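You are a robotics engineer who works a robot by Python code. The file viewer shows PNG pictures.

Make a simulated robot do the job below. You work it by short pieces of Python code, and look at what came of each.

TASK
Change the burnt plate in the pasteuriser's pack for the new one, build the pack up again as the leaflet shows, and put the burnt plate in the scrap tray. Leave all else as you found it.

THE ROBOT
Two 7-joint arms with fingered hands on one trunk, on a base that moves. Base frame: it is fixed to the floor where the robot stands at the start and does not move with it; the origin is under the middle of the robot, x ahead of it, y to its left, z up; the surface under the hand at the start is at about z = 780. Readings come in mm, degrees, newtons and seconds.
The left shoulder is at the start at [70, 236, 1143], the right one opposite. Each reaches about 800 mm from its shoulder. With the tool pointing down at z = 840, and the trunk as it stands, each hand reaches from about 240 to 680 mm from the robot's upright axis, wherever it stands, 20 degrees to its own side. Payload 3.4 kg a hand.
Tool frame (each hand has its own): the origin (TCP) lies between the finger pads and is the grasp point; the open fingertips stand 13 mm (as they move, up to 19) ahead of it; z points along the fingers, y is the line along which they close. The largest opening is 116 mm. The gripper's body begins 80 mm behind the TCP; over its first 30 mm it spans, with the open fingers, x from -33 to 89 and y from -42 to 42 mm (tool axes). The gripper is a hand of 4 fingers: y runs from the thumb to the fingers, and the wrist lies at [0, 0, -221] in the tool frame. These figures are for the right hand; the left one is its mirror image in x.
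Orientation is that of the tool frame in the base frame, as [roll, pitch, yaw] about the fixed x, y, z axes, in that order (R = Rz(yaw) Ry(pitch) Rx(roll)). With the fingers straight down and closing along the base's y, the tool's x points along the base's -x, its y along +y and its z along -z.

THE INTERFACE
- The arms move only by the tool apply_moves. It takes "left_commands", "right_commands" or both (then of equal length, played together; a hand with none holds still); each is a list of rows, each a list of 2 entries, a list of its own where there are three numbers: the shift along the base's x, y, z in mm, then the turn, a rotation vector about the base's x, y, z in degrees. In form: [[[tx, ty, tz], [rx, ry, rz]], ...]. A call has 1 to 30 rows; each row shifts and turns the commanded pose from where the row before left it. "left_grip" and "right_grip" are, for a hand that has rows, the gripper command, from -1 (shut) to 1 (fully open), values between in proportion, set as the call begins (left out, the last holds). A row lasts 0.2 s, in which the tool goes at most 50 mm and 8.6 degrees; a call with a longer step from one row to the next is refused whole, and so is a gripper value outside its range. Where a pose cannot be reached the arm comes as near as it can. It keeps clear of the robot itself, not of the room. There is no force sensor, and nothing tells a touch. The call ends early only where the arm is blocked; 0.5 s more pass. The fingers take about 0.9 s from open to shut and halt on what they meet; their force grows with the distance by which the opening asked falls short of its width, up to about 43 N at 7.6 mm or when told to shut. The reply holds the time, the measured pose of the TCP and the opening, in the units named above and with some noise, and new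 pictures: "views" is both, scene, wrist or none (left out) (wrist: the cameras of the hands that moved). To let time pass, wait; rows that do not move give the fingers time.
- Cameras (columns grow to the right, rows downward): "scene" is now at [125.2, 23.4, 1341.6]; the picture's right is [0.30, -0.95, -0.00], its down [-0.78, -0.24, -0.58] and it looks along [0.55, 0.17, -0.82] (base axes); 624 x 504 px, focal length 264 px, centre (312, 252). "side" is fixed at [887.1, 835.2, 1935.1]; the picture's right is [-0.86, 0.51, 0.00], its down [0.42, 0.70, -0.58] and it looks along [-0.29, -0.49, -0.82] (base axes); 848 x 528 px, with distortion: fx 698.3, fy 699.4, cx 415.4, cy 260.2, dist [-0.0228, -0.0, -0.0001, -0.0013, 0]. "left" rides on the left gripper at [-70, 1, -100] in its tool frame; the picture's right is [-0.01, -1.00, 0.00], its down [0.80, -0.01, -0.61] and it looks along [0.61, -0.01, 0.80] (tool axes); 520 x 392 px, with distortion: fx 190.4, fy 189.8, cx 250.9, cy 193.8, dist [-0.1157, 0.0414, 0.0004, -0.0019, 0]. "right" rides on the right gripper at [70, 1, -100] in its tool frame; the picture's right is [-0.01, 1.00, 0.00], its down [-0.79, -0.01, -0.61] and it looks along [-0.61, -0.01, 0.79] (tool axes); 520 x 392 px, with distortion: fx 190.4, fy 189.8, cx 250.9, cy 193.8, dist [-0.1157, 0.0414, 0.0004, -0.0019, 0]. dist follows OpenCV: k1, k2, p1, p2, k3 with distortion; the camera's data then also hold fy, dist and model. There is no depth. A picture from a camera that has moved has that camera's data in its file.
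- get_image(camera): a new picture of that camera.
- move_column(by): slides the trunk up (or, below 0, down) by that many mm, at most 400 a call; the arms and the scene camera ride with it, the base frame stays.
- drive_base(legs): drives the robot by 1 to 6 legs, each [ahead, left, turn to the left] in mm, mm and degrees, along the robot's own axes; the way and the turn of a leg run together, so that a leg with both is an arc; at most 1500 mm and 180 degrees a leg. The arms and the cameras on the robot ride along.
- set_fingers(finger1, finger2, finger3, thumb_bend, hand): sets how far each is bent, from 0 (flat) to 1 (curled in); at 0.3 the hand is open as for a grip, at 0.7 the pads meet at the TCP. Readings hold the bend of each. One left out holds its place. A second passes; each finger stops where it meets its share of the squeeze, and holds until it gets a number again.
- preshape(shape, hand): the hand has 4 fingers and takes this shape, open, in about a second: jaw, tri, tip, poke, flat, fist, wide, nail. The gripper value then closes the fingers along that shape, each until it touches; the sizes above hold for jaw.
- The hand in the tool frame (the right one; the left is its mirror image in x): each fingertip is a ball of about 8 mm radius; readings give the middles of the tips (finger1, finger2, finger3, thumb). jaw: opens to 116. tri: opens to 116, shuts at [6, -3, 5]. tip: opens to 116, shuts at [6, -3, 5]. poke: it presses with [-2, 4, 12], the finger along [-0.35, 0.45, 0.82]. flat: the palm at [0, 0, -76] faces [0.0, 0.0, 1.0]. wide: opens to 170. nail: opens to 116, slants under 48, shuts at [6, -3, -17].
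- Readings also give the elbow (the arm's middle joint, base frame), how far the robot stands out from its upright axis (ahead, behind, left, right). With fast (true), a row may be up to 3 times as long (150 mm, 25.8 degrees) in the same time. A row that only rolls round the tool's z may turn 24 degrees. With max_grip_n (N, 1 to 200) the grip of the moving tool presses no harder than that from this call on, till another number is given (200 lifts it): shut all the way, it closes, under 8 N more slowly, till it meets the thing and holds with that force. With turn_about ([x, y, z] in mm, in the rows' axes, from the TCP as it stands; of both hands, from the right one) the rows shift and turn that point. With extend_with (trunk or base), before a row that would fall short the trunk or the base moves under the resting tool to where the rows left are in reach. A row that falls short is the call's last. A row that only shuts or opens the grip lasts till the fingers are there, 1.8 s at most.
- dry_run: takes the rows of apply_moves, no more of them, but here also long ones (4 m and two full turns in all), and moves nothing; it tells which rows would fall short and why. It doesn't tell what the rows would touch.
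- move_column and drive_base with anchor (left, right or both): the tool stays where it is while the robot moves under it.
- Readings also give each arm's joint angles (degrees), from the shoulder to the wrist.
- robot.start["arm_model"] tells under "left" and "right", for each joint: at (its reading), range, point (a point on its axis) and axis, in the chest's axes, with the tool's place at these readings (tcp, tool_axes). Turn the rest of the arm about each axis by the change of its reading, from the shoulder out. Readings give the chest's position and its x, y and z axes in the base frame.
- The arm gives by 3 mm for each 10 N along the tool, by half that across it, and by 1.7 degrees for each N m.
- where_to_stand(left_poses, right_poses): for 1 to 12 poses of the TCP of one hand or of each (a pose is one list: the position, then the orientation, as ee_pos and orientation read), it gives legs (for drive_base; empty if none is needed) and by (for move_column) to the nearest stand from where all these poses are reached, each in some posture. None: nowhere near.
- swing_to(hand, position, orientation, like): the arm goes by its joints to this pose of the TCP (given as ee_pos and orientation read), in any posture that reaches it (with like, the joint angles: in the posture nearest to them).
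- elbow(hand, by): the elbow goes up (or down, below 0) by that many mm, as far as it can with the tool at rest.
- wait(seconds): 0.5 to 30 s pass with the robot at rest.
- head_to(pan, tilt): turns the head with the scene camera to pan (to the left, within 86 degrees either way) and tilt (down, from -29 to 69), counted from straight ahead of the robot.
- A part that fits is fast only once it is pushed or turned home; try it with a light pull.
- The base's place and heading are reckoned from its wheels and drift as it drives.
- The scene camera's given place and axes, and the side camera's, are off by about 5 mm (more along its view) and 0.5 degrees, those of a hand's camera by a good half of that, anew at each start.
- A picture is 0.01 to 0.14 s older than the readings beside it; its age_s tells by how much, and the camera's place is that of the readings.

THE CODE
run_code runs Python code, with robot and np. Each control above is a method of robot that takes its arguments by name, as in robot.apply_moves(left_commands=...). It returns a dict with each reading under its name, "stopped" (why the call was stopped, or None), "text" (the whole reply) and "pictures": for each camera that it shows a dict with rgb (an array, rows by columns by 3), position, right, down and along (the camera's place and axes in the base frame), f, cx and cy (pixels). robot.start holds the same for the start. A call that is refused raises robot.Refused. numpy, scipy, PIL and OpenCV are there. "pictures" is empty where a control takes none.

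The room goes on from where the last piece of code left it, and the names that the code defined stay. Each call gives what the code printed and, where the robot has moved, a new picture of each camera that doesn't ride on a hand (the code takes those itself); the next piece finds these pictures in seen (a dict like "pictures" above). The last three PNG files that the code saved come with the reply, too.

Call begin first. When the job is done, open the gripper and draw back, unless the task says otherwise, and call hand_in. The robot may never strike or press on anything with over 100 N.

Request:
begin()

```text
The code runs in /workdir/runs/start0.
time: 0.0
left_ee_pos: [404.4, 251.3, 1015.8]
left_orientation: [180.0, -0.1, 180.0]
left_grip_width: 115.8
left_shape: jaw
left_bend: [0.3, 0.3, 0.3, 0.3]
left_fingertips: [[-19.5, 66.0, 5.3], [19.2, 65.8, 5.4], [18.3, -66.6, 5.0], [-19.0, -66.0, 4.6]]
left_joint angles: [69.6, 59.8, -48.9, 119.1, -87.8, 115.1, -33.9]
left_elbow: [223.1, 462.7, 1107.6]
right_ee_pos: [566.7, -81.7, 1036.9]
right_orientation: [-179.9, 0.0, -180.0]
right_grip_width: 115.9
right_shape: jaw
right_bend: [0.3, 0.3, 0.3, 0.3]
right_fingertips: [[19.5, 66.3, 5.0], [-19.7, 66.3, 5.1], [-18.6, -65.5, 5.1], [19.6, -65.7, 5.2]]
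right_joint angles: [85.9, 9.5, -56.7, 60.0, 68.4, -115.4, -45.8]
right_elbow: [344.9, -257.4, 1138.5]
trunk travel left (down, up): [-650.0, 290.0]
robot x, y, heading: [1.4, 3.0, -0.0]
stands out: [616.0, 263.0, 537.0, 334.0]
chest position: [3.5, 1.7, 1143.8]
chest axes: [[1.0, 0.0, -0.0031], [0.0, 1.0, -0.0009], [0.0031, 0.0009, 1.0]]
head pan, tilt: [17.4, 54.7]
at 0 s; pictures: scene, side
```

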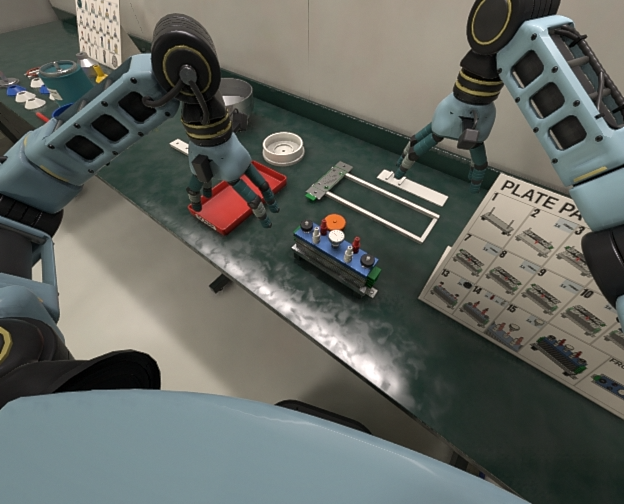

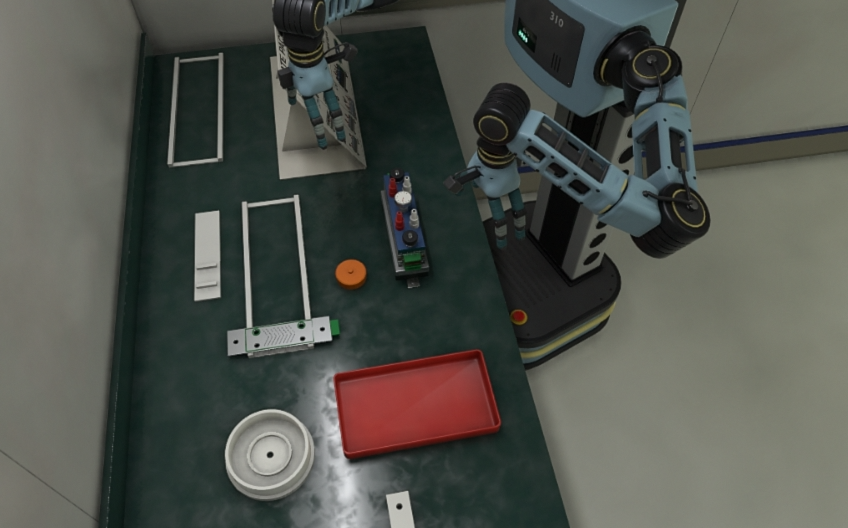

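```python
from PIL import Image
import cv2, json
def save(p,name,scale=2,crop=None):
    a=p['rgb'] if isinstance(p,dict) else p
    if crop: a=a[crop[1]:crop[3],crop[0]:crop[2]]
    a=cv2.resize(np.ascontiguousarray(a),None,fx=scale,fy=scale,interpolation=cv2.INTER_CUBIC)
    Image.fromarray(a).save(name)
print(robot.start.keys())
r=robot.get_image(camera='right'); save(r['pictures']['right'],'r.png')
print({k:v for k,v in r['pictures']['right'].items() if k!='rgb'})
r=robot.get_image(camera='left'); save(r['pictures']['left'],'l.png')
print(robot.start['arm_model'])
save(robot.start['pictures']['side'],'s.png',3,(150,150,520,400))
```

```text
dict_keys(['stopped', 'text', 'time', 'left_ee_pos', 'left_orientation', 'left_grip_width', 'left_shape', 'left_bend', 'left_fingertips', 'left_joint angles', 'left_elbow', 'right_ee_pos', 'right_orientation', 'right_grip_width', 'right_shape', 'right_bend', 'right_fingertips', 'right_joint angles', 'right_elbow', 'trunk travel left (down, up)', 'robot x, y, heading', 'stands out', 'chest position', 'chest axes', 'head pan, tilt', 'pictures', 'arm_model'])
{'position': array([ 496.8,  -80. , 1138. ]), 'right': array([ 0.0083,  1.    , -0.0015]), 'down': array([ 0.7952, -0.0056,  0.6063]), 'along': array([ 0.6062, -0.0062, -0.7953]), 'f': 190.4, 'cx': 250.9, 'cy': 193.8, 'fy': 189.8, 'dist': array([-0.1157,  0.0414,  0.0004, -0.0019,  0.    ]), 'model': 'radial', 'age_s': 0.085}
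{'left': {'at': [69.64, 59.78, -48.88, 119.07, -87.8, 115.15, -33.9], 'range': [[-66.0, 170.0], [-23.0, 147.0], [-147.0, 147.0], [2.0, 144.0], [-164.0, 164.0], [-115.0, 115.0], [-172.0, 172.0]], 'point': [[66.5, 168.2, 0.4], [66.5, 235.1, 0.5], [105.2, 306.0, -13.7], [219.7, 460.6, -35.5], [292.0, 403.9, 7.1], [395.8, 248.8, 95.2], [396.1, 248.9, 40.2]], 'axis': [[0.0, -1.0, -0.0009], [0.345, -0.0008, 0.9386], [-0.4724, -0.8643, 0.1729], [0.2734, -0.3301, -0.9035], [-0.5029, 0.7516, -0.4269], [0.8299, 0.5579, 0.0048], [-0.0052, -0.0009, 1.0]], 'slides': [False, False, False, False, False, False, False], 'tcp': [397.0, 249.0, -126.3], 'tool_axes': [[-1.0, -0.0002, -0.0052], [-0.0002, 1.0, 0.0009], [0.0052, 0.0009, -1.0]]}, 'right': {'at': [85.87, 9.51, -56.68, 59.97, 68.39, -115.42, -45.75], 'range': [[-66.0, 170.0], [-23.0, 147.0], [-147.0, 147.0], [2.0, 144.0], [-164.0, 164.0], [-115.0, 115.0], [-172.0, 172.0]], 'point': [[66.5, -170.2, 0.1], [66.5, -237.1, 0.1], [147.2, -250.7, -5.5], [340.6, -258.7, -3.1], [425.1, -213.4, 29.5], [558.1, -83.3, 118.8], [558.4, -83.3, 63.8]], 'axis': [[0.0, -1.0, -0.0009], [-0.069, 0.0009, -0.9976], [0.9839, -0.1652, -0.0682], [-0.0329, -0.5425, 0.8394], [0.6446, 0.6303, 0.4327], [0.698, -0.7161, 0.0034], [0.005, 0.0002, -1.0]], 'slides': [False, False, False, False, False, False, False], 'tcp': [559.2, -83.3, -102.6], 'tool_axes': [[-1.0, -0.0004, -0.005], [-0.0004, 1.0, 0.0002], [0.005, 0.0002, -1.0]]}}
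at 0 s; pictures: r.png, l.png, s.png
```

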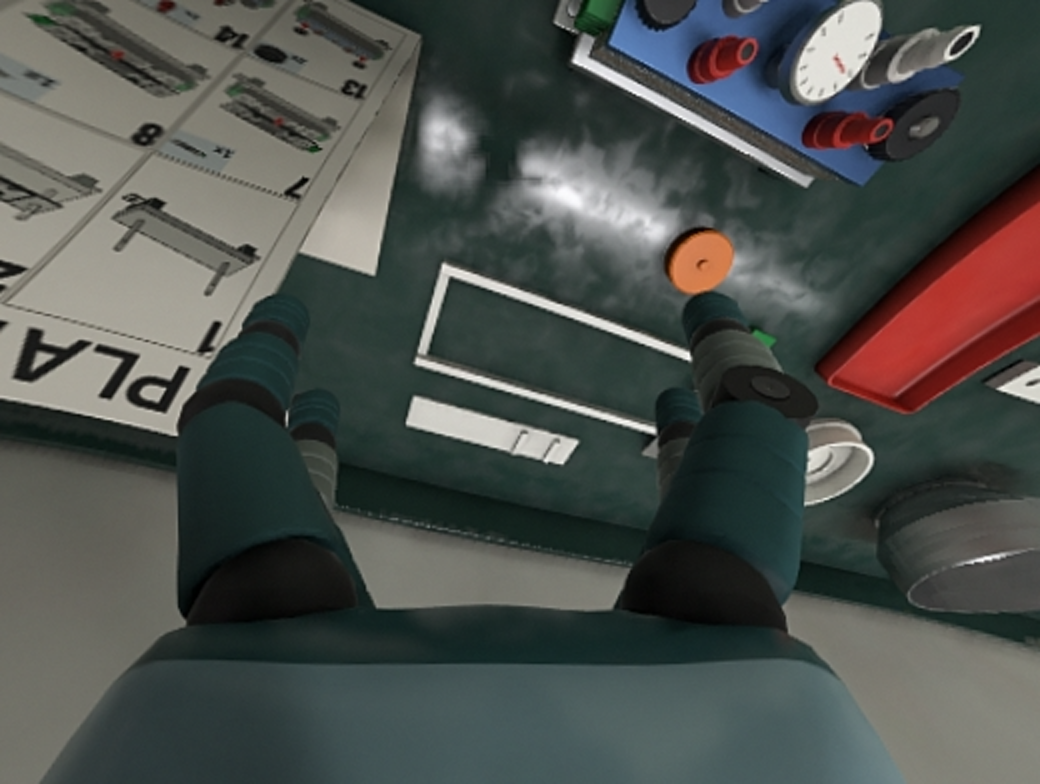

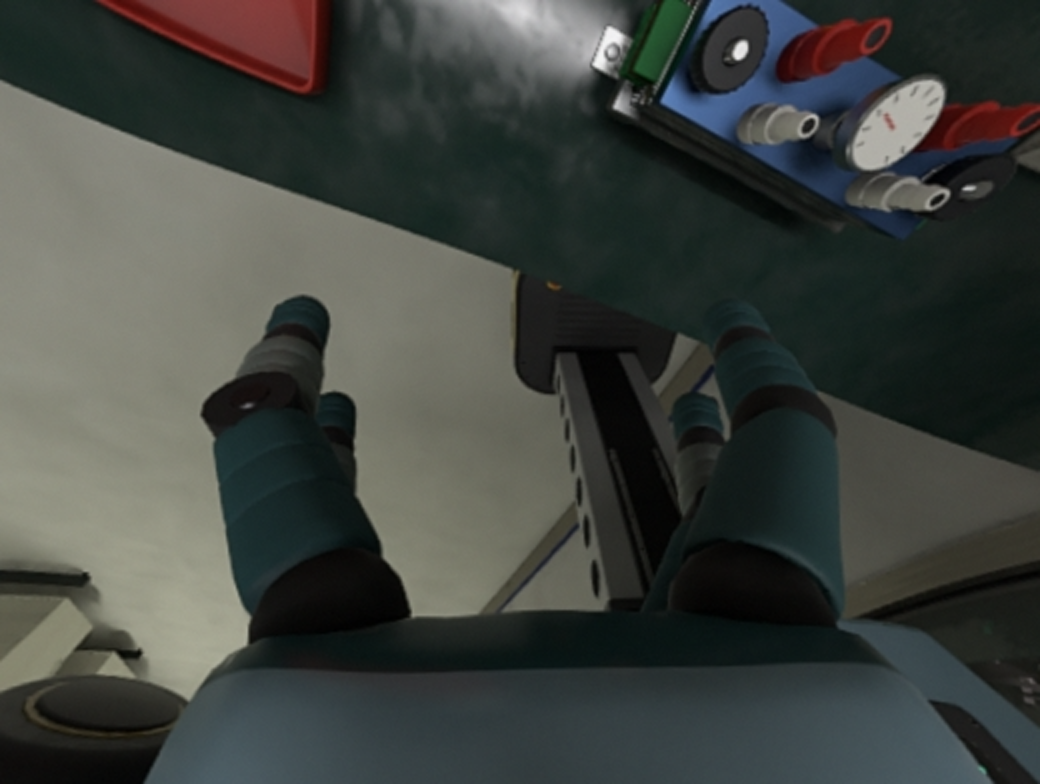

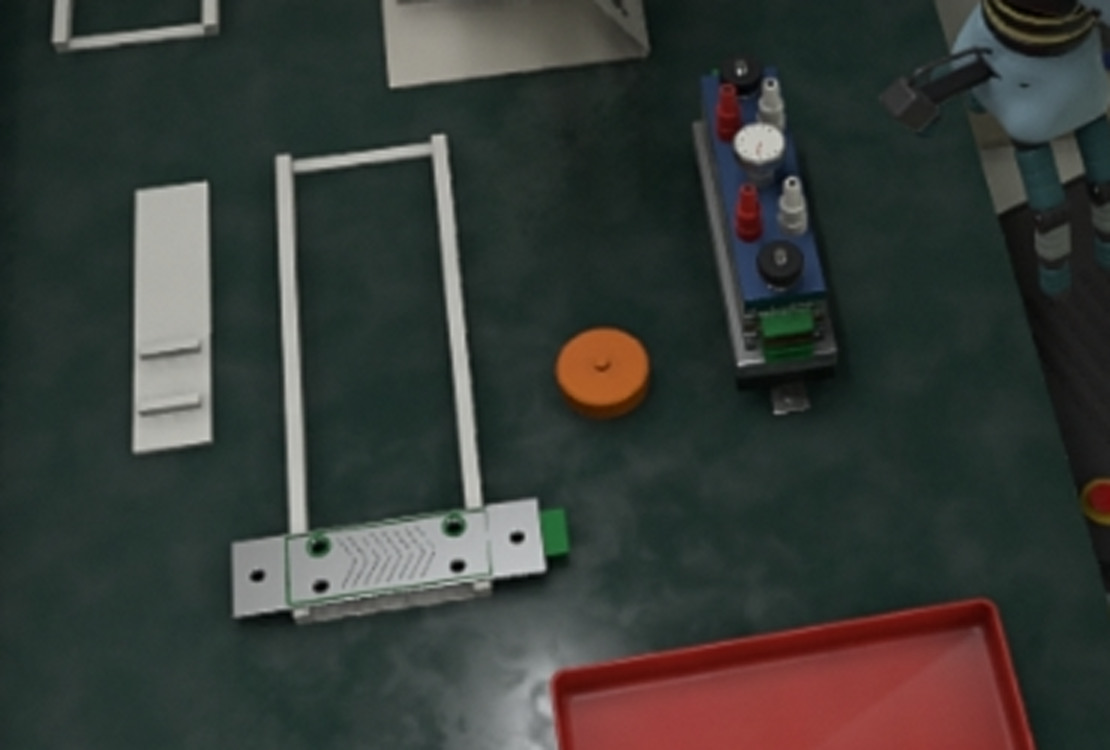

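```python
from scipy.spatial.transform import Rotation as Rot
def K_of(p): return np.array([[p['f'],0,p['cx']],[0,p.get('fy',p['f']),p['cy']],[0,0,1.]])
def D_of(p): return np.array(p.get('dist',np.zeros(5)),float)
def Rc(p): return np.array([p['right'],p['down'],p['along']]).T
def ray(p,u,v):
    x=cv2.undistortPointsIter(np.array([[[u,v]]],float),K_of(p),D_of(p),None,None,(cv2.TERM_CRITERIA_COUNT|cv2.TERM_CRITERIA_EPS,50,1e-9))[0,0]
    d=Rc(p)@np.array([x[0],x[1],1]); return np.array(p['position'],float),d/np.linalg.norm(d)
def onz(p,u,v,z):
    o,d=ray(p,u,v); return o+d*(z-o[2])/d[2]
def proj(p,X):
    X=np.atleast_2d(X).astype(float); c=(X-p['position'])@Rc(p)
    return cv2.projectPoints(c,np.zeros(3),np.zeros(3),K_of(p),D_of(p))[0][:,0]
def tri(obs):
    A=np.zeros((3,3));b=np.zeros(3);rs=[]
    for p,u,v in obs:
        o,d=ray(p,u,v);M=np.eye(3)-np.outer(d,d);A+=M;b+=M@o;rs.append((M,o))
    X=np.linalg.solve(A,b); return X,[float(np.linalg.norm(M@(X-o))) for M,o in rs]
np.set_printoptions(precision=1,suppress=True)
S0=robot.start['pictures']['side']; C0=robot.start['pictures']['scene']
for n,(u,v,z) in dict(tray1=(334,373,790),tray2=(483,351,790),tray3=(500,430,790),tray4=(345,459,790),orange=(351,272,795),bowl=(269,454,790),edge1=(427,28,780),edge2=(568,527,780),leaf1=(279,178,780),leaf2=(365,167,780),leaf3=(271,57,780),rack1=(243,202,795),rack2=(298,196,795),rack3=(250,355,795),rack4=(313,348,795),newA=(236,342,795),newB=(322,329,795),rk2a=(175,58,795),rk2b=(222,53,795),rk2c=(168,165,795),rk2d=(222,160,795),packfoot=(413,283,782)).items():
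    print(n,onz(S0,u,v,z))
print(tri([(S0,403,198),(C0,337,236)]),tri([(S0,410,236),(C0,307,225)]),tri([(S0,397,174),(C0,368,260)]),tri([(S0,351,272),(C0,334,221)]))
r=robot.head_to(pan=-40,tilt=45); save(r['pictures']['scene'],'c.png')
```

```text
tray1 [727.9 280.9 790. ]
tray2 [472.4 381.4 790. ]
tray3 [532.  522.5 790. ]
tray4 [783.9 431.5 790. ]
orange [600.5 105.  795. ]
bowl [889.8 358.7 790. ]
edge1 [  60.8 -492.9  780. ]
edge2 [527.9 709.8 780. ]
leaf1 [ 616.7 -207.7  780. ]
leaf2 [ 438.1 -139.4  780. ]
leaf3 [ 464.  -595.4  780. ]
rack1 [ 714.  -171.1  795. ]
rack2 [ 606.6 -126.4  795. ]
rack3 [844.  172.8 795. ]
rack4 [738.8 218.6 795. ]
newA [855.7 134.7 795. ]
newB [706.9 191.2 795. ]
rk2a [ 678.7 -698.   795. ]
rk2b [ 569.7 -655.2  795. ]
rk2c [ 815.7 -355.5  795. ]
rk2d [ 707.1 -308.1  795. ]
packfoot [504.3 182.5 782. ]
(array([465.9,  77.6, 912.3]), [2.0587134483695357, 2.0587134483694625]) (array([492.8, 151. , 892.7]), [1.0633113638874938, 1.0633113638874558]) (array([437.8,   4.9, 895.5]), [2.206093818764245, 2.2060938187642063]) (array([602.6, 110.1, 803.1]), [0.10987196516771883, 0.10987196516780029])
at 2 s; pictures: scene, side, c.png
```

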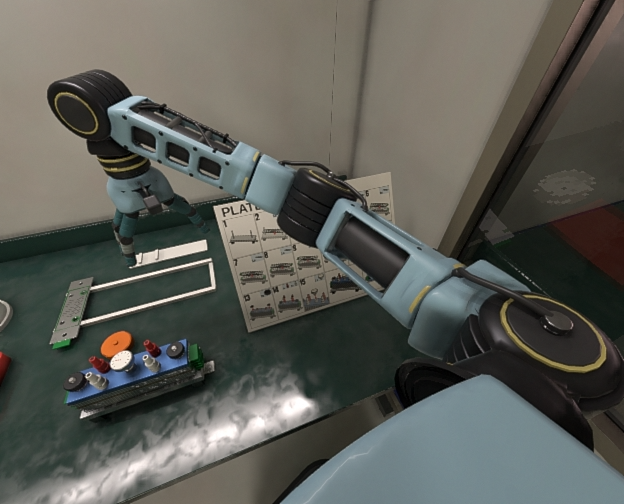

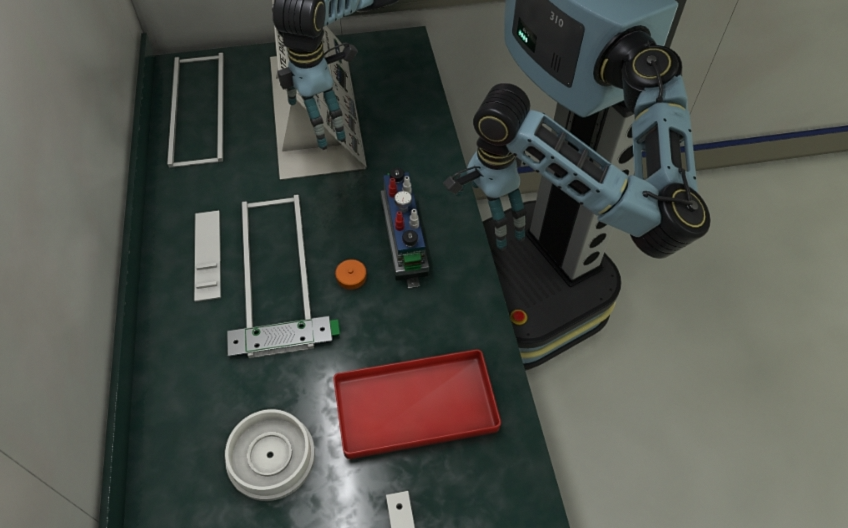

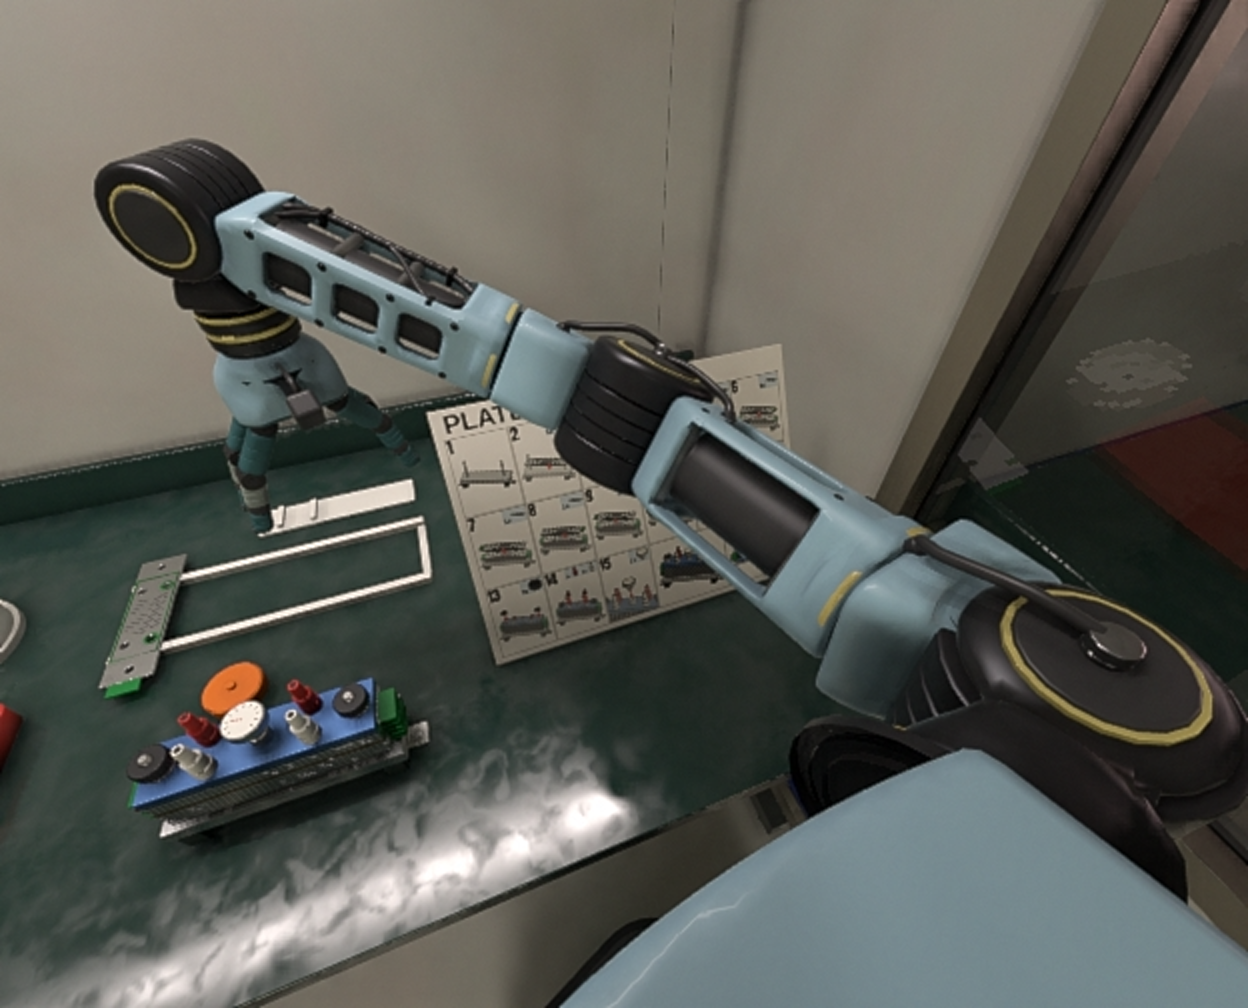

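```python
C1=r['pictures']['scene']
print(tri([(C0,500,172),(C1,214,205)]),tri([(C0,419,298),(C1,249,332)]))
print(onz(C1,249,332,782))
TH=np.radians(-21.2)
def Rz(a): return Rot.from_euler('z',a,degrees=True).as_matrix()
def Rx(a): return Rot.from_euler('x',a,degrees=True).as_matrix()
def Ry(a): return Rot.from_euler('y',a,degrees=True).as_matrix()
T=Rz(-21.2)
print(T.T@tri([(C0,500,172),(C1,214,205)])[0],T.T@tri([(C0,419,298),(C1,249,332)])[0])
ST={'r':r}
def upd(r): ST['r']=r; return r
def pose(h,r=None):
    r=r or ST['r']; return np.array(r[h+'_ee_pos'],float),Rot.from_euler('xyz',r[h+'_orientation'],degrees=True).as_matrix()
def eul(R): return Rot.from_matrix(R).as_euler('xyz',degrees=True)
def rows_between(p0,R0,p1,R1,step=40,rstep=8):
    d=np.array(p1,float)-p0; rv=Rot.from_matrix(R1@R0.T).as_rotvec(degrees=True)
    n=int(max(1,np.ceil(np.linalg.norm(d)/step),np.ceil(np.linalg.norm(rv)/rstep)))
    return [[(d/n).tolist(),(rv/n).tolist()] for _ in range(n)]
def play(h,rows,**kw):
    for i in range(0,len(rows),30):
        r=upd(robot.apply_moves(**{h+'_commands':rows[i:i+30]},**kw))
        if r['stopped']: print('STOPPED',r['stopped']); break
    return r
def dry(h,p,R):
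    p0,R0=pose(h); return robot.dry_run(**{h+'_commands':rows_between(p0,R0,p,R)[:30]})['text']
DOWN=np.diag([-1.,1,-1])
for k in ('right','left'): print(pose(k))
print(r['text'])
```

```text
(array([ 653.2, -206.5,  999.2]), [1.3280177957973505, 1.3280177957972652]) (array([ 463.5, -140.5,  755.9]), [2.1056993983060206, 2.1056993983060797])
[ 446.1 -136.6  782. ]
[683.6  43.7 999.2] [482.9  36.6 755.9]
(array([ 567. ,  -81.4, 1036.8]), array([[-1., -0.,  0.],
       [-0.,  1., -0.],
       [-0., -0., -1.]]))
(array([ 404.7,  251.5, 1015.5]), array([[-1., -0., -0.],
       [ 0.,  1., -0.],
       [ 0., -0., -1.]]))
time: 1.7
left_ee_pos: [404.7, 251.5, 1015.5]
left_orientation: [-179.9, -0.1, 180.0]
left_grip_width: 115.8
left_shape: jaw
left_bend: [0.3, 0.3, 0.3, 0.3]
left_fingertips: [[-19.5, 66.0, 5.3], [19.2, 65.8, 5.4], [18.3, -66.6, 5.0], [-19.0, -66.0, 4.6]]
left_joint angles: [69.6, 59.8, -48.9, 119.0, -87.8, 115.1, -34.0]
left_elbow: [223.1, 462.7, 1107.6]
right_ee_pos: [567.0, -81.4, 1036.8]
right_orientation: [-179.9, 0.0, -180.0]
right_grip_width: 115.9
right_shape: jaw
right_bend: [0.3, 0.3, 0.3, 0.3]
right_fingertips: [[19.5, 66.3, 5.0], [-19.7, 66.3, 5.1], [-18.6, -65.5, 5.1], [19.6, -65.7, 5.2]]
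right_joint angles: [85.9, 9.4, -56.7, 59.7, 68.3, -115.4, -45.8]
right_elbow: [344.9, -257.4, 1141.4]
trunk travel left (down, up): [-650.0, 290.0]
robot x, y, heading: [1.4, 3.0, -0.0]
stands out: [617.0, 263.0, 537.0, 334.0]
chest position: [3.5, 1.7, 1143.8]
chest axes: [[1.0, 0.0, -0.0031], [0.0, 1.0, -0.0009], [0.0031, 0.0009, 1.0]]
head pan, tilt: [-40.0, 45.0]
at 2 s; pictures: none, as the robot has not moved
```

```python
def goto(h,p,R=None,step=40,rstep=8,**kw):
    p0,R0=pose(h)
    if R is None: R=R0
    r=play(h,rows_between(p0,R0,p,R,step,rstep),**kw)
    p1,R1=pose(h)
    e=p1-p; a=np.degrees(Rot.from_matrix(R1@R.T).magnitude())
    if np.linalg.norm(e)>3 or a>1.5: print('goto err',h,e,round(a,1))
    return r
CAM={'right':np.array([70,1,-100.]),'left':np.array([-70,1,-100.])}
def shot(h):
    r=robot.get_image(camera=h); return r['pictures'][h]
Rl=T@Ry(-35)@DOWN
print(Rl[:,2])
pc=T@np.array([390,-175,1040.]); pt=pc-Rl@CAM['right']; print(pt)
print(dry('right',pt,Rl))
goto('right',T@np.array([490,80,1040.]),T@Ry(-15)@DOWN)
goto('right',pt,Rl)
upd(robot.preshape(shape='wide',hand='right'))
L1=shot('right'); save(L1['rgb'][::-1,::-1],'r.png',2.5)
```

```text
[ 0.5 -0.2 -0.8]
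[ 406.9 -346.6  998.2]
right hand would fall short: row 8 (row 8: joint 4 at its end (1 is at the shoulder); short by 9.0 mm and 1.0 degrees; the last pose is in reach with the trunk moved by -50.0 mm; with extend_with the robot looks for a place from which the rows are in reach)
right fingertips at the last pose, as now bent (base frame): [[416.0, -282.0, 984.0], [445.0, -293.0, 1006.0], [398.0, -416.0, 1006.0], [369.0, -405.0, 984.0]]
goto err right [3.4 8.3 2. ] 1.2
at 7 s; pictures: scene, side, r.png
```

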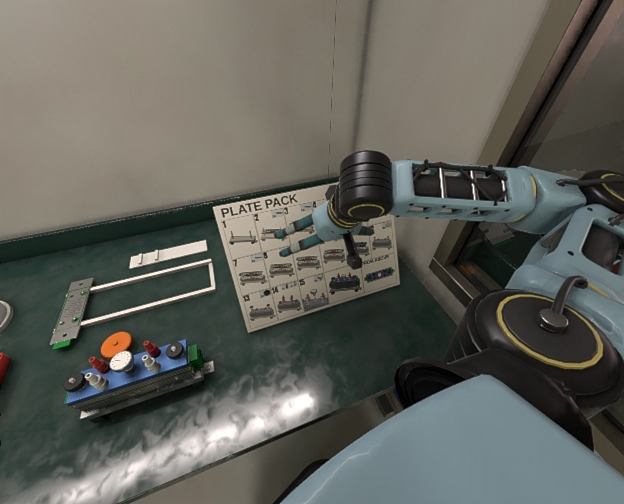

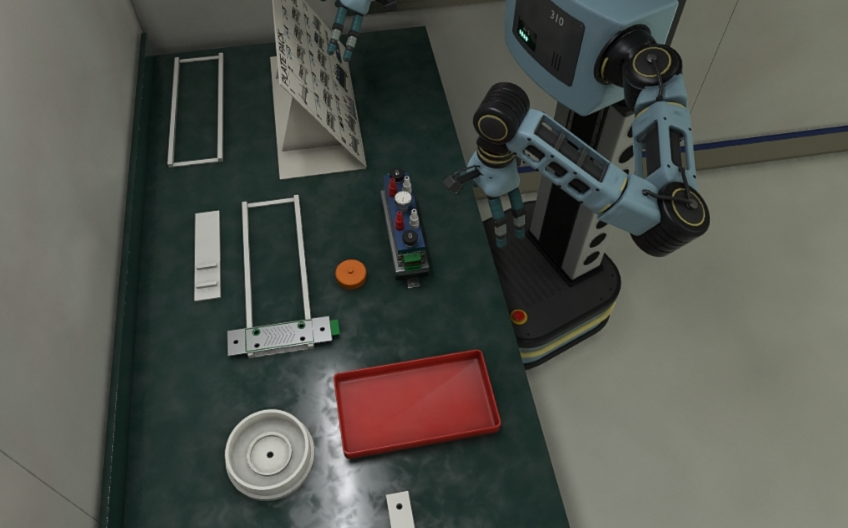

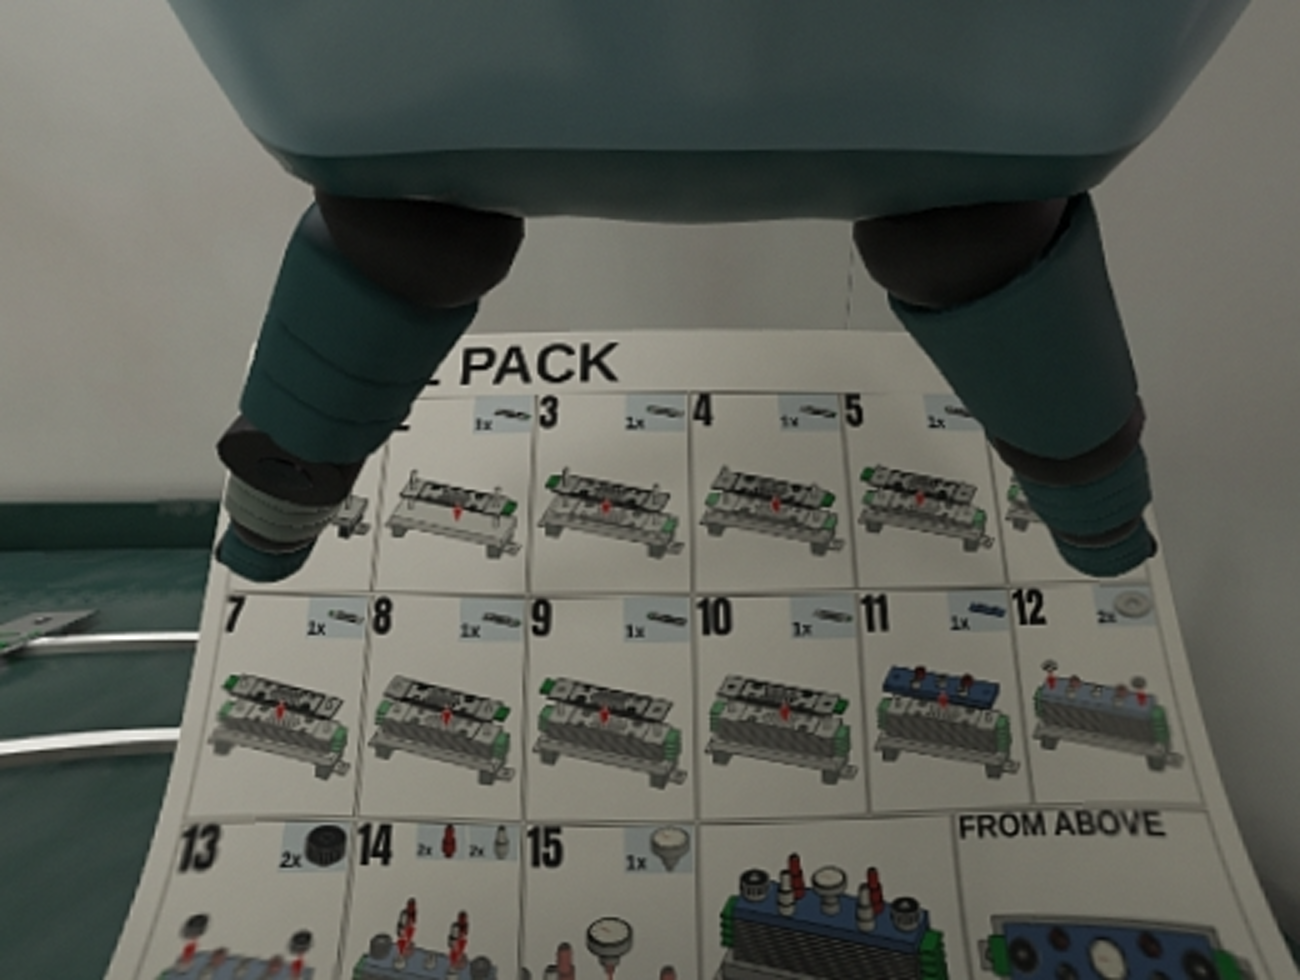

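```python
C2=seen['scene']; S2=seen['side']
save(C2,'c.png',5,(205,170,410,340))
def fl(u,v,s=2.5): return 519-((u+.5)/s-.5),391-((v+.5)/s-.5)
print(T.T@tri([(C2,214,205),(S2,279,82)])[0])
print(T.T@tri([(C2,214,205),(S2,279,82),(L1,*fl(255,340))])[0],tri([(C2,214,205),(S2,279,82),(L1,*fl(255,340))])[1])
print(T.T@tri([(C2,249,332),(S2,365,165)])[0])
print(T.T@onz(C2,400,285,782))
print(ST['r']['right_joint angles'],ST['r']['right_elbow'])
```

```text
[ 607.7   34.7 1048.3]
[ 609.5   32.8 1047.6] [2.342584106081578, 1.5808929687438642, 3.2235368612381574]
[459.4  32.5 791.5]
[ 472.2 -379.8  782. ]
[83.4, 93.7, -73.5, 144.2, 66.1, -84.5, -17.9] [81.3, -512.8, 1151.6]
at 7 s; pictures: c.png
```

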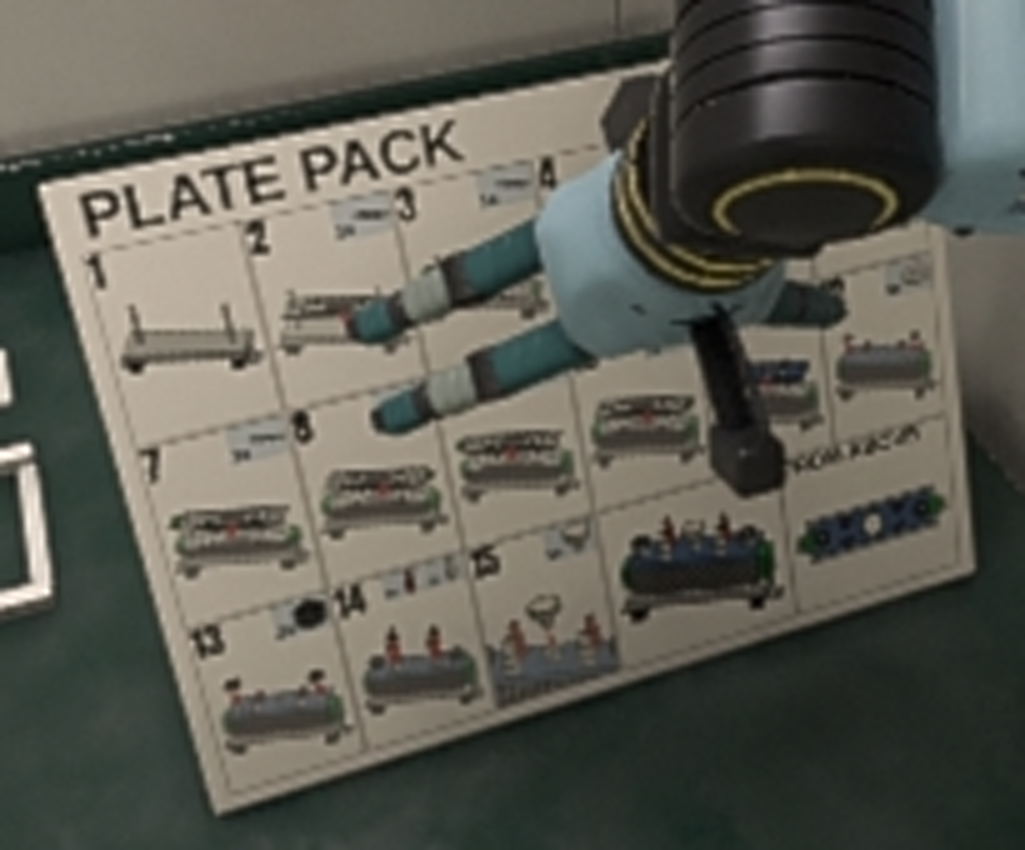

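```python
LO=np.array([459,33,785.]); LU=np.array([0,-1.,0]); LV=np.array([0.5,0,0.866])
def rect(p,O,U,V,ur,vr,s=4):
    us=np.arange(ur[0],ur[1],1/s); vs=np.arange(vr[1],vr[0],-1/s)
    uu,vv=np.meshgrid(us,vs); X=O+uu[...,None]*U+vv[...,None]*V
    c=(X.reshape(-1,3)-p['position'])@Rc(p)
    x=c[:,0]/c[:,2];y=c[:,1]/c[:,2];k1,k2,p1,p2,k3=D_of(p);r2=x*x+y*y
    f=1+k1*r2+k2*r2*r2
    xd=x*f+2*p1*x*y+p2*(r2+2*x*x); yd=y*f+p1*(r2+2*y*y)+2*p2*x*y
    K=K_of(p); mu=(K[0,0]*xd+K[0,2]); mv=(K[1,1]*yd+K[1,2]); mu[c[:,2]<=0]=-10
    return cv2.remap(np.ascontiguousarray(p['rgb']),mu.reshape(uu.shape).astype('f4'),mv.reshape(uu.shape).astype('f4'),cv2.INTER_CUBIC)
upd(robot.move_column(by=130))
Rl=T@Ry(-42)@DOWN
LS=[]
for i,c in enumerate([(352,-280,918),(352,-100,918)]):
    pt=T@np.array(c,float)-Rl@CAM['right']; print(T.T@pt, dry('right',pt,Rl))
```

```text
[ 470.9 -281.   890.5] right hand would fall short: row 1, 2, 3, 4, 5, 6, 7 (row 1: joint 4 at its end (1 is at the shoulder); short by 33.0 mm and 1.0 degrees; another posture of the arm reaches the last pose; with extend_with the robot looks for a place from which the rows are in reach)
right fingertips at the last pose, as now bent (base frame): [[349.0, -336.0, 888.0], [375.0, -346.0, 914.0], [308.0, -520.0, 913.0], [281.0, -511.0, 888.0]]
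[ 470.9 -101.   890.5] right hand would fall short: row 1, 2, 3, 4, 5, 6, 7 (row 1: joint 4 at its end (1 is at the shoulder); short by 31.0 mm and 1.0 degrees; another posture of the arm reaches the last pose; with extend_with the robot looks for a place from which the rows are in reach)
right fingertips at the last pose, as now bent (base frame): [[414.0, -168.0, 888.0], [440.0, -179.0, 914.0], [373.0, -353.0, 913.0], [346.0, -344.0, 888.0]]
at 9 s; pictures: scene, side
```

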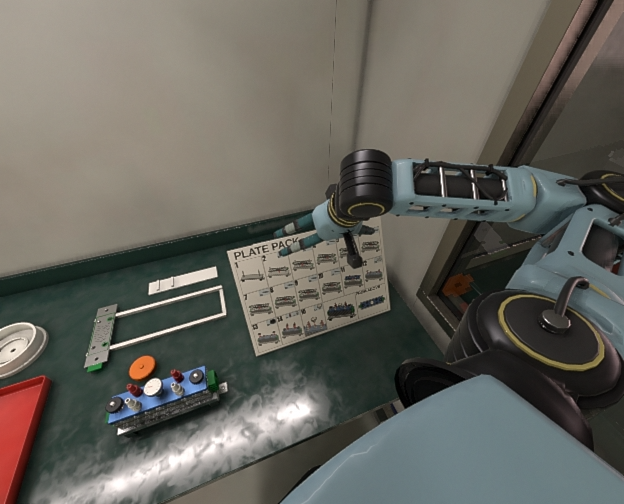

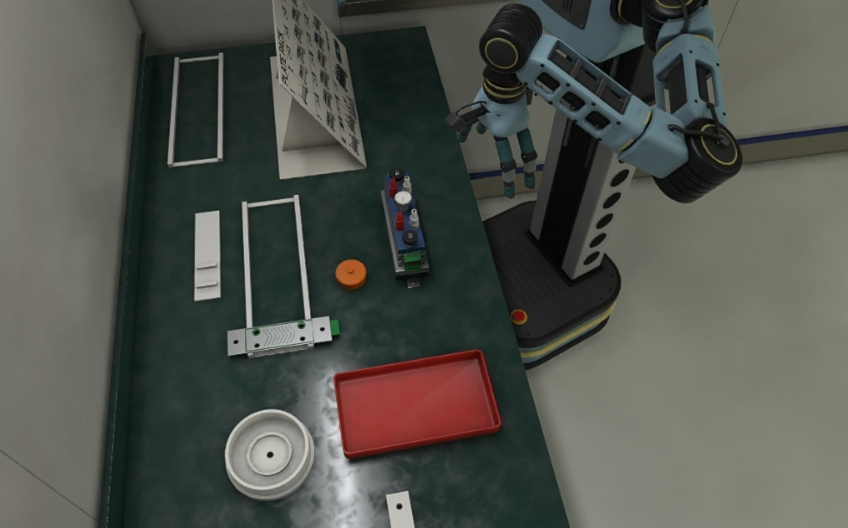

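```python
def tb(*a): return T@np.array(a,float)
R35=T@Ry(-35)@DOWN
goto('right',tb(530,-300,1120),R35)
goto('right',tb(500,-310,985),R35)
La=shot('right')
print(dry('right',tb(468,-290,895),Rl))
goto('right',tb(468,-290,895),Rl)
Lb=shot('right')
save(rect(La,T@LO,T@LU,LV,(200,420),(90,290),5),'a.png',1)
save(rect(Lb,T@LO,T@LU,LV,(190,420),(0,190),5),'b.png',1)
```

```text
STOPPED stopped in row 4 (right hand): the arm was blocked; the commanded pose is now the measured one
goto err right [14.3 73.5  4.8] 1.2
STOPPED stopped in row 2 (right hand): the arm was blocked; the commanded pose is now the measured one
goto err right [ 43.2  69.8 135.9] 1.3
right hand would fall short: row 2, 3 (row 2: joint 4 at its end (1 is at the shoulder); short by 40.0 mm and 2.0 degrees; another posture of the arm reaches the last pose; with extend_with the robot looks for a place from which the rows are in reach)
right fingertips at the last pose, as now bent (base frame): [[345.0, -344.0, 891.0], [371.0, -354.0, 916.0], [304.0, -529.0, 916.0], [277.0, -520.0, 891.0]]
STOPPED stopped in row 2 (right hand): the arm was blocked; the commanded pose is now the measured one
goto err right [ 66.   39.6 217.9] 8.1
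at 12 s; pictures: scene, side, a.png, b.png
```

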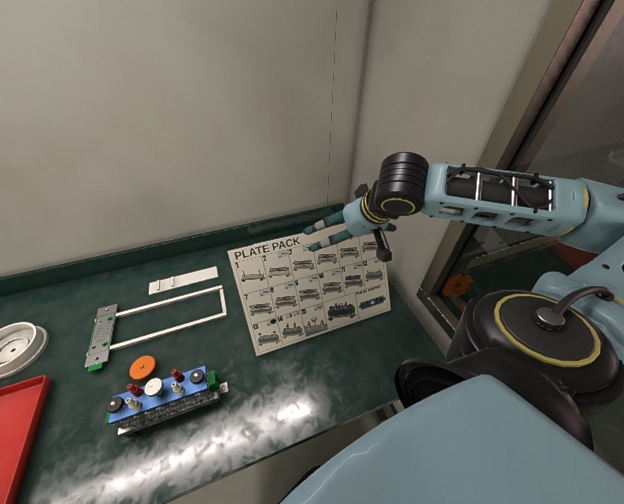

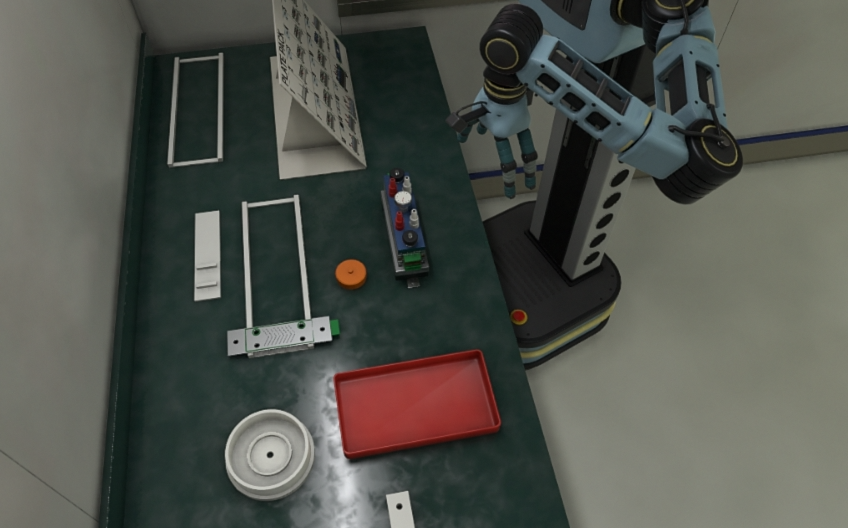

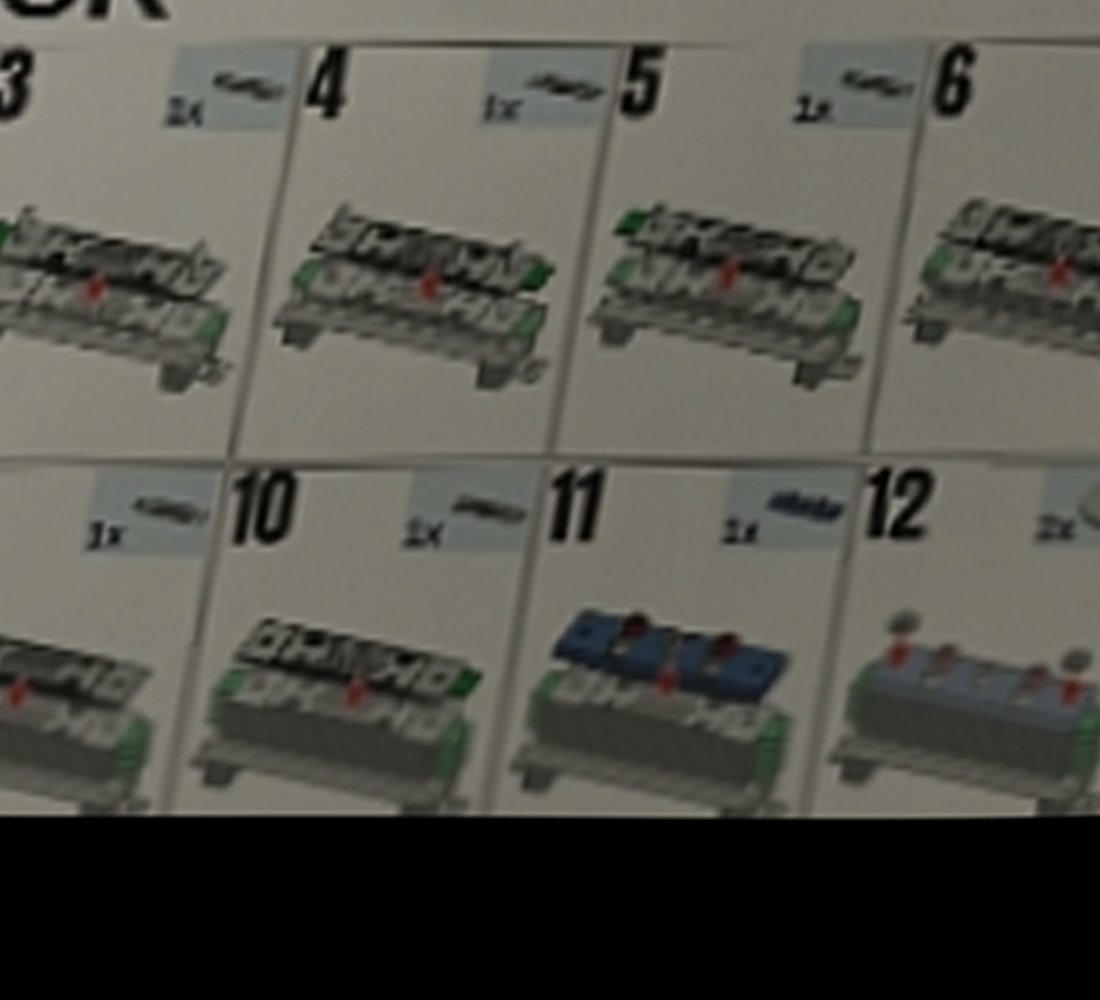

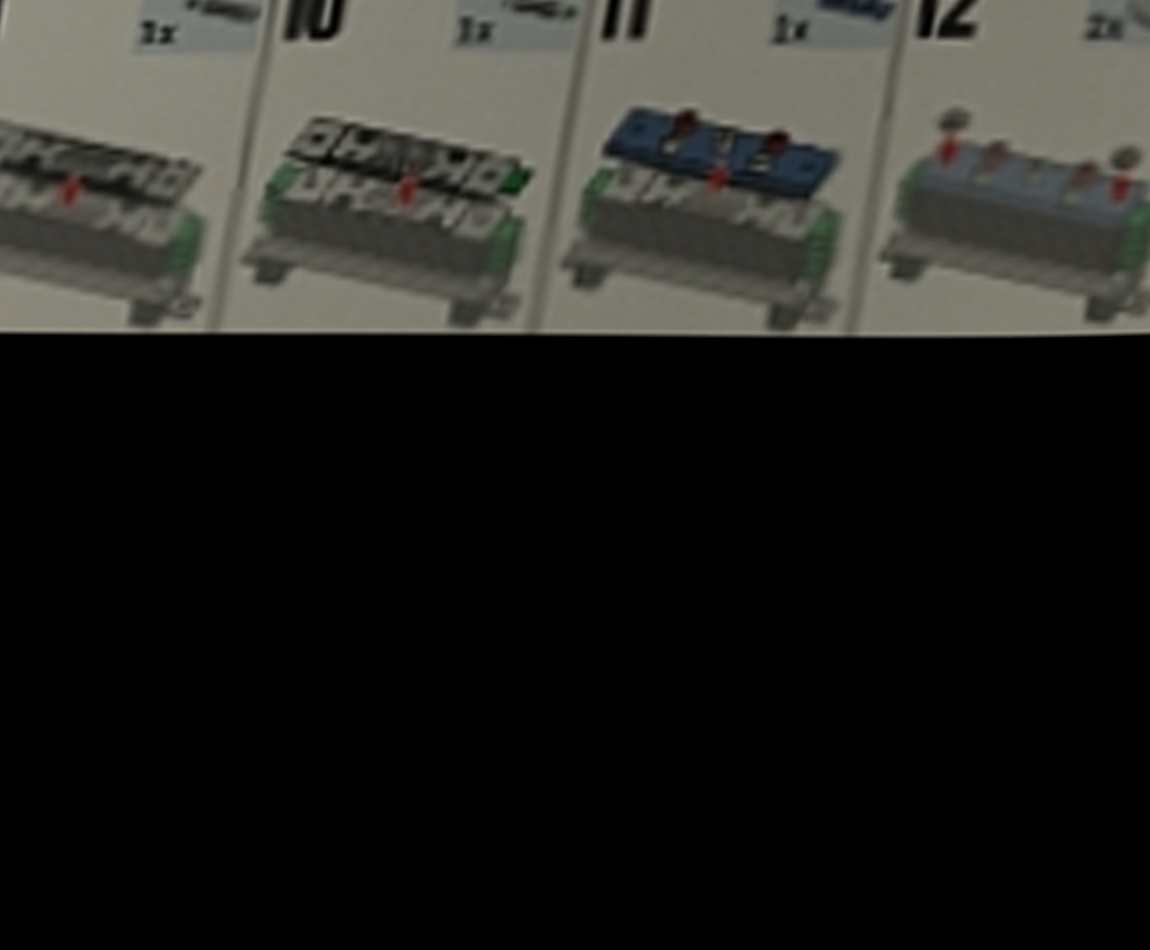

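```python
print(ST['r']['text'])
class Stop(Exception): pass
def play(h,rows,**kw):
    for i in range(0,len(rows),30):
        r=upd(robot.apply_moves(**{h+'_commands':rows[i:i+30]},**kw))
        if r['stopped']: raise Stop(r['stopped'])
    return r
r=upd(robot.head_to(pan=-85,tilt=30)); CR=r['pictures']['scene']; save(CR,'c.png')
```

```text
time: 11.6
left_ee_pos: [404.0, 250.5, 1143.3]
left_orientation: [-179.9, -0.1, 180.0]
left_grip_width: 115.8
left_shape: jaw
left_bend: [0.3, 0.3, 0.3, 0.3]
left_fingertips: [[-19.5, 66.0, 5.3], [19.2, 65.8, 5.4], [18.3, -66.6, 5.0], [-19.0, -66.0, 4.6]]
left_joint angles: [69.7, 59.6, -48.9, 118.8, -87.8, 115.3, -34.0]
left_elbow: [224.2, 461.8, 1236.8]
right_ee_pos: [397.5, -400.0, 1112.9]
right_orientation: [-180.0, 33.9, 159.1]
right_grip_width: 169.7
right_shape: wide
right_bend: [0.0, 0.0, 0.0, 0.0]
right_fingertips: [[18.4, 94.2, -13.3], [-18.4, 93.5, -13.2], [-20.1, -92.4, -12.9], [18.7, -93.6, -13.0]]
right_joint angles: [81.6, 108.4, -76.8, 142.4, 66.9, -72.3, -30.3]
right_elbow: [11.7, -506.2, 1286.9]
right hand out of reach, approached as far as the arm can: row 2 (row 2: joint 4 at its end (1 is at the shoulder); short by 41.0 mm and 2.0 degrees)
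right joints allow a turn about the tool's z of: [200.0, -140.0]
trunk travel left (down, up): [-779.0, 161.0]
robot x, y, heading: [1.5, 3.0, -0.0]
stands out: [500.0, 263.0, 537.0, 570.0]
chest position: [3.2, 1.0, 1272.7]
chest axes: [[1.0, 0.0001, -0.0026], [-0.0001, 1.0, -0.0008], [0.0026, 0.0008, 1.0]]
head pan, tilt: [-40.0, 45.0]
stopped in row 2 (right hand): the arm was blocked; the commanded pose is now the measured one
at 13 s; pictures: scene, side, c.png
```

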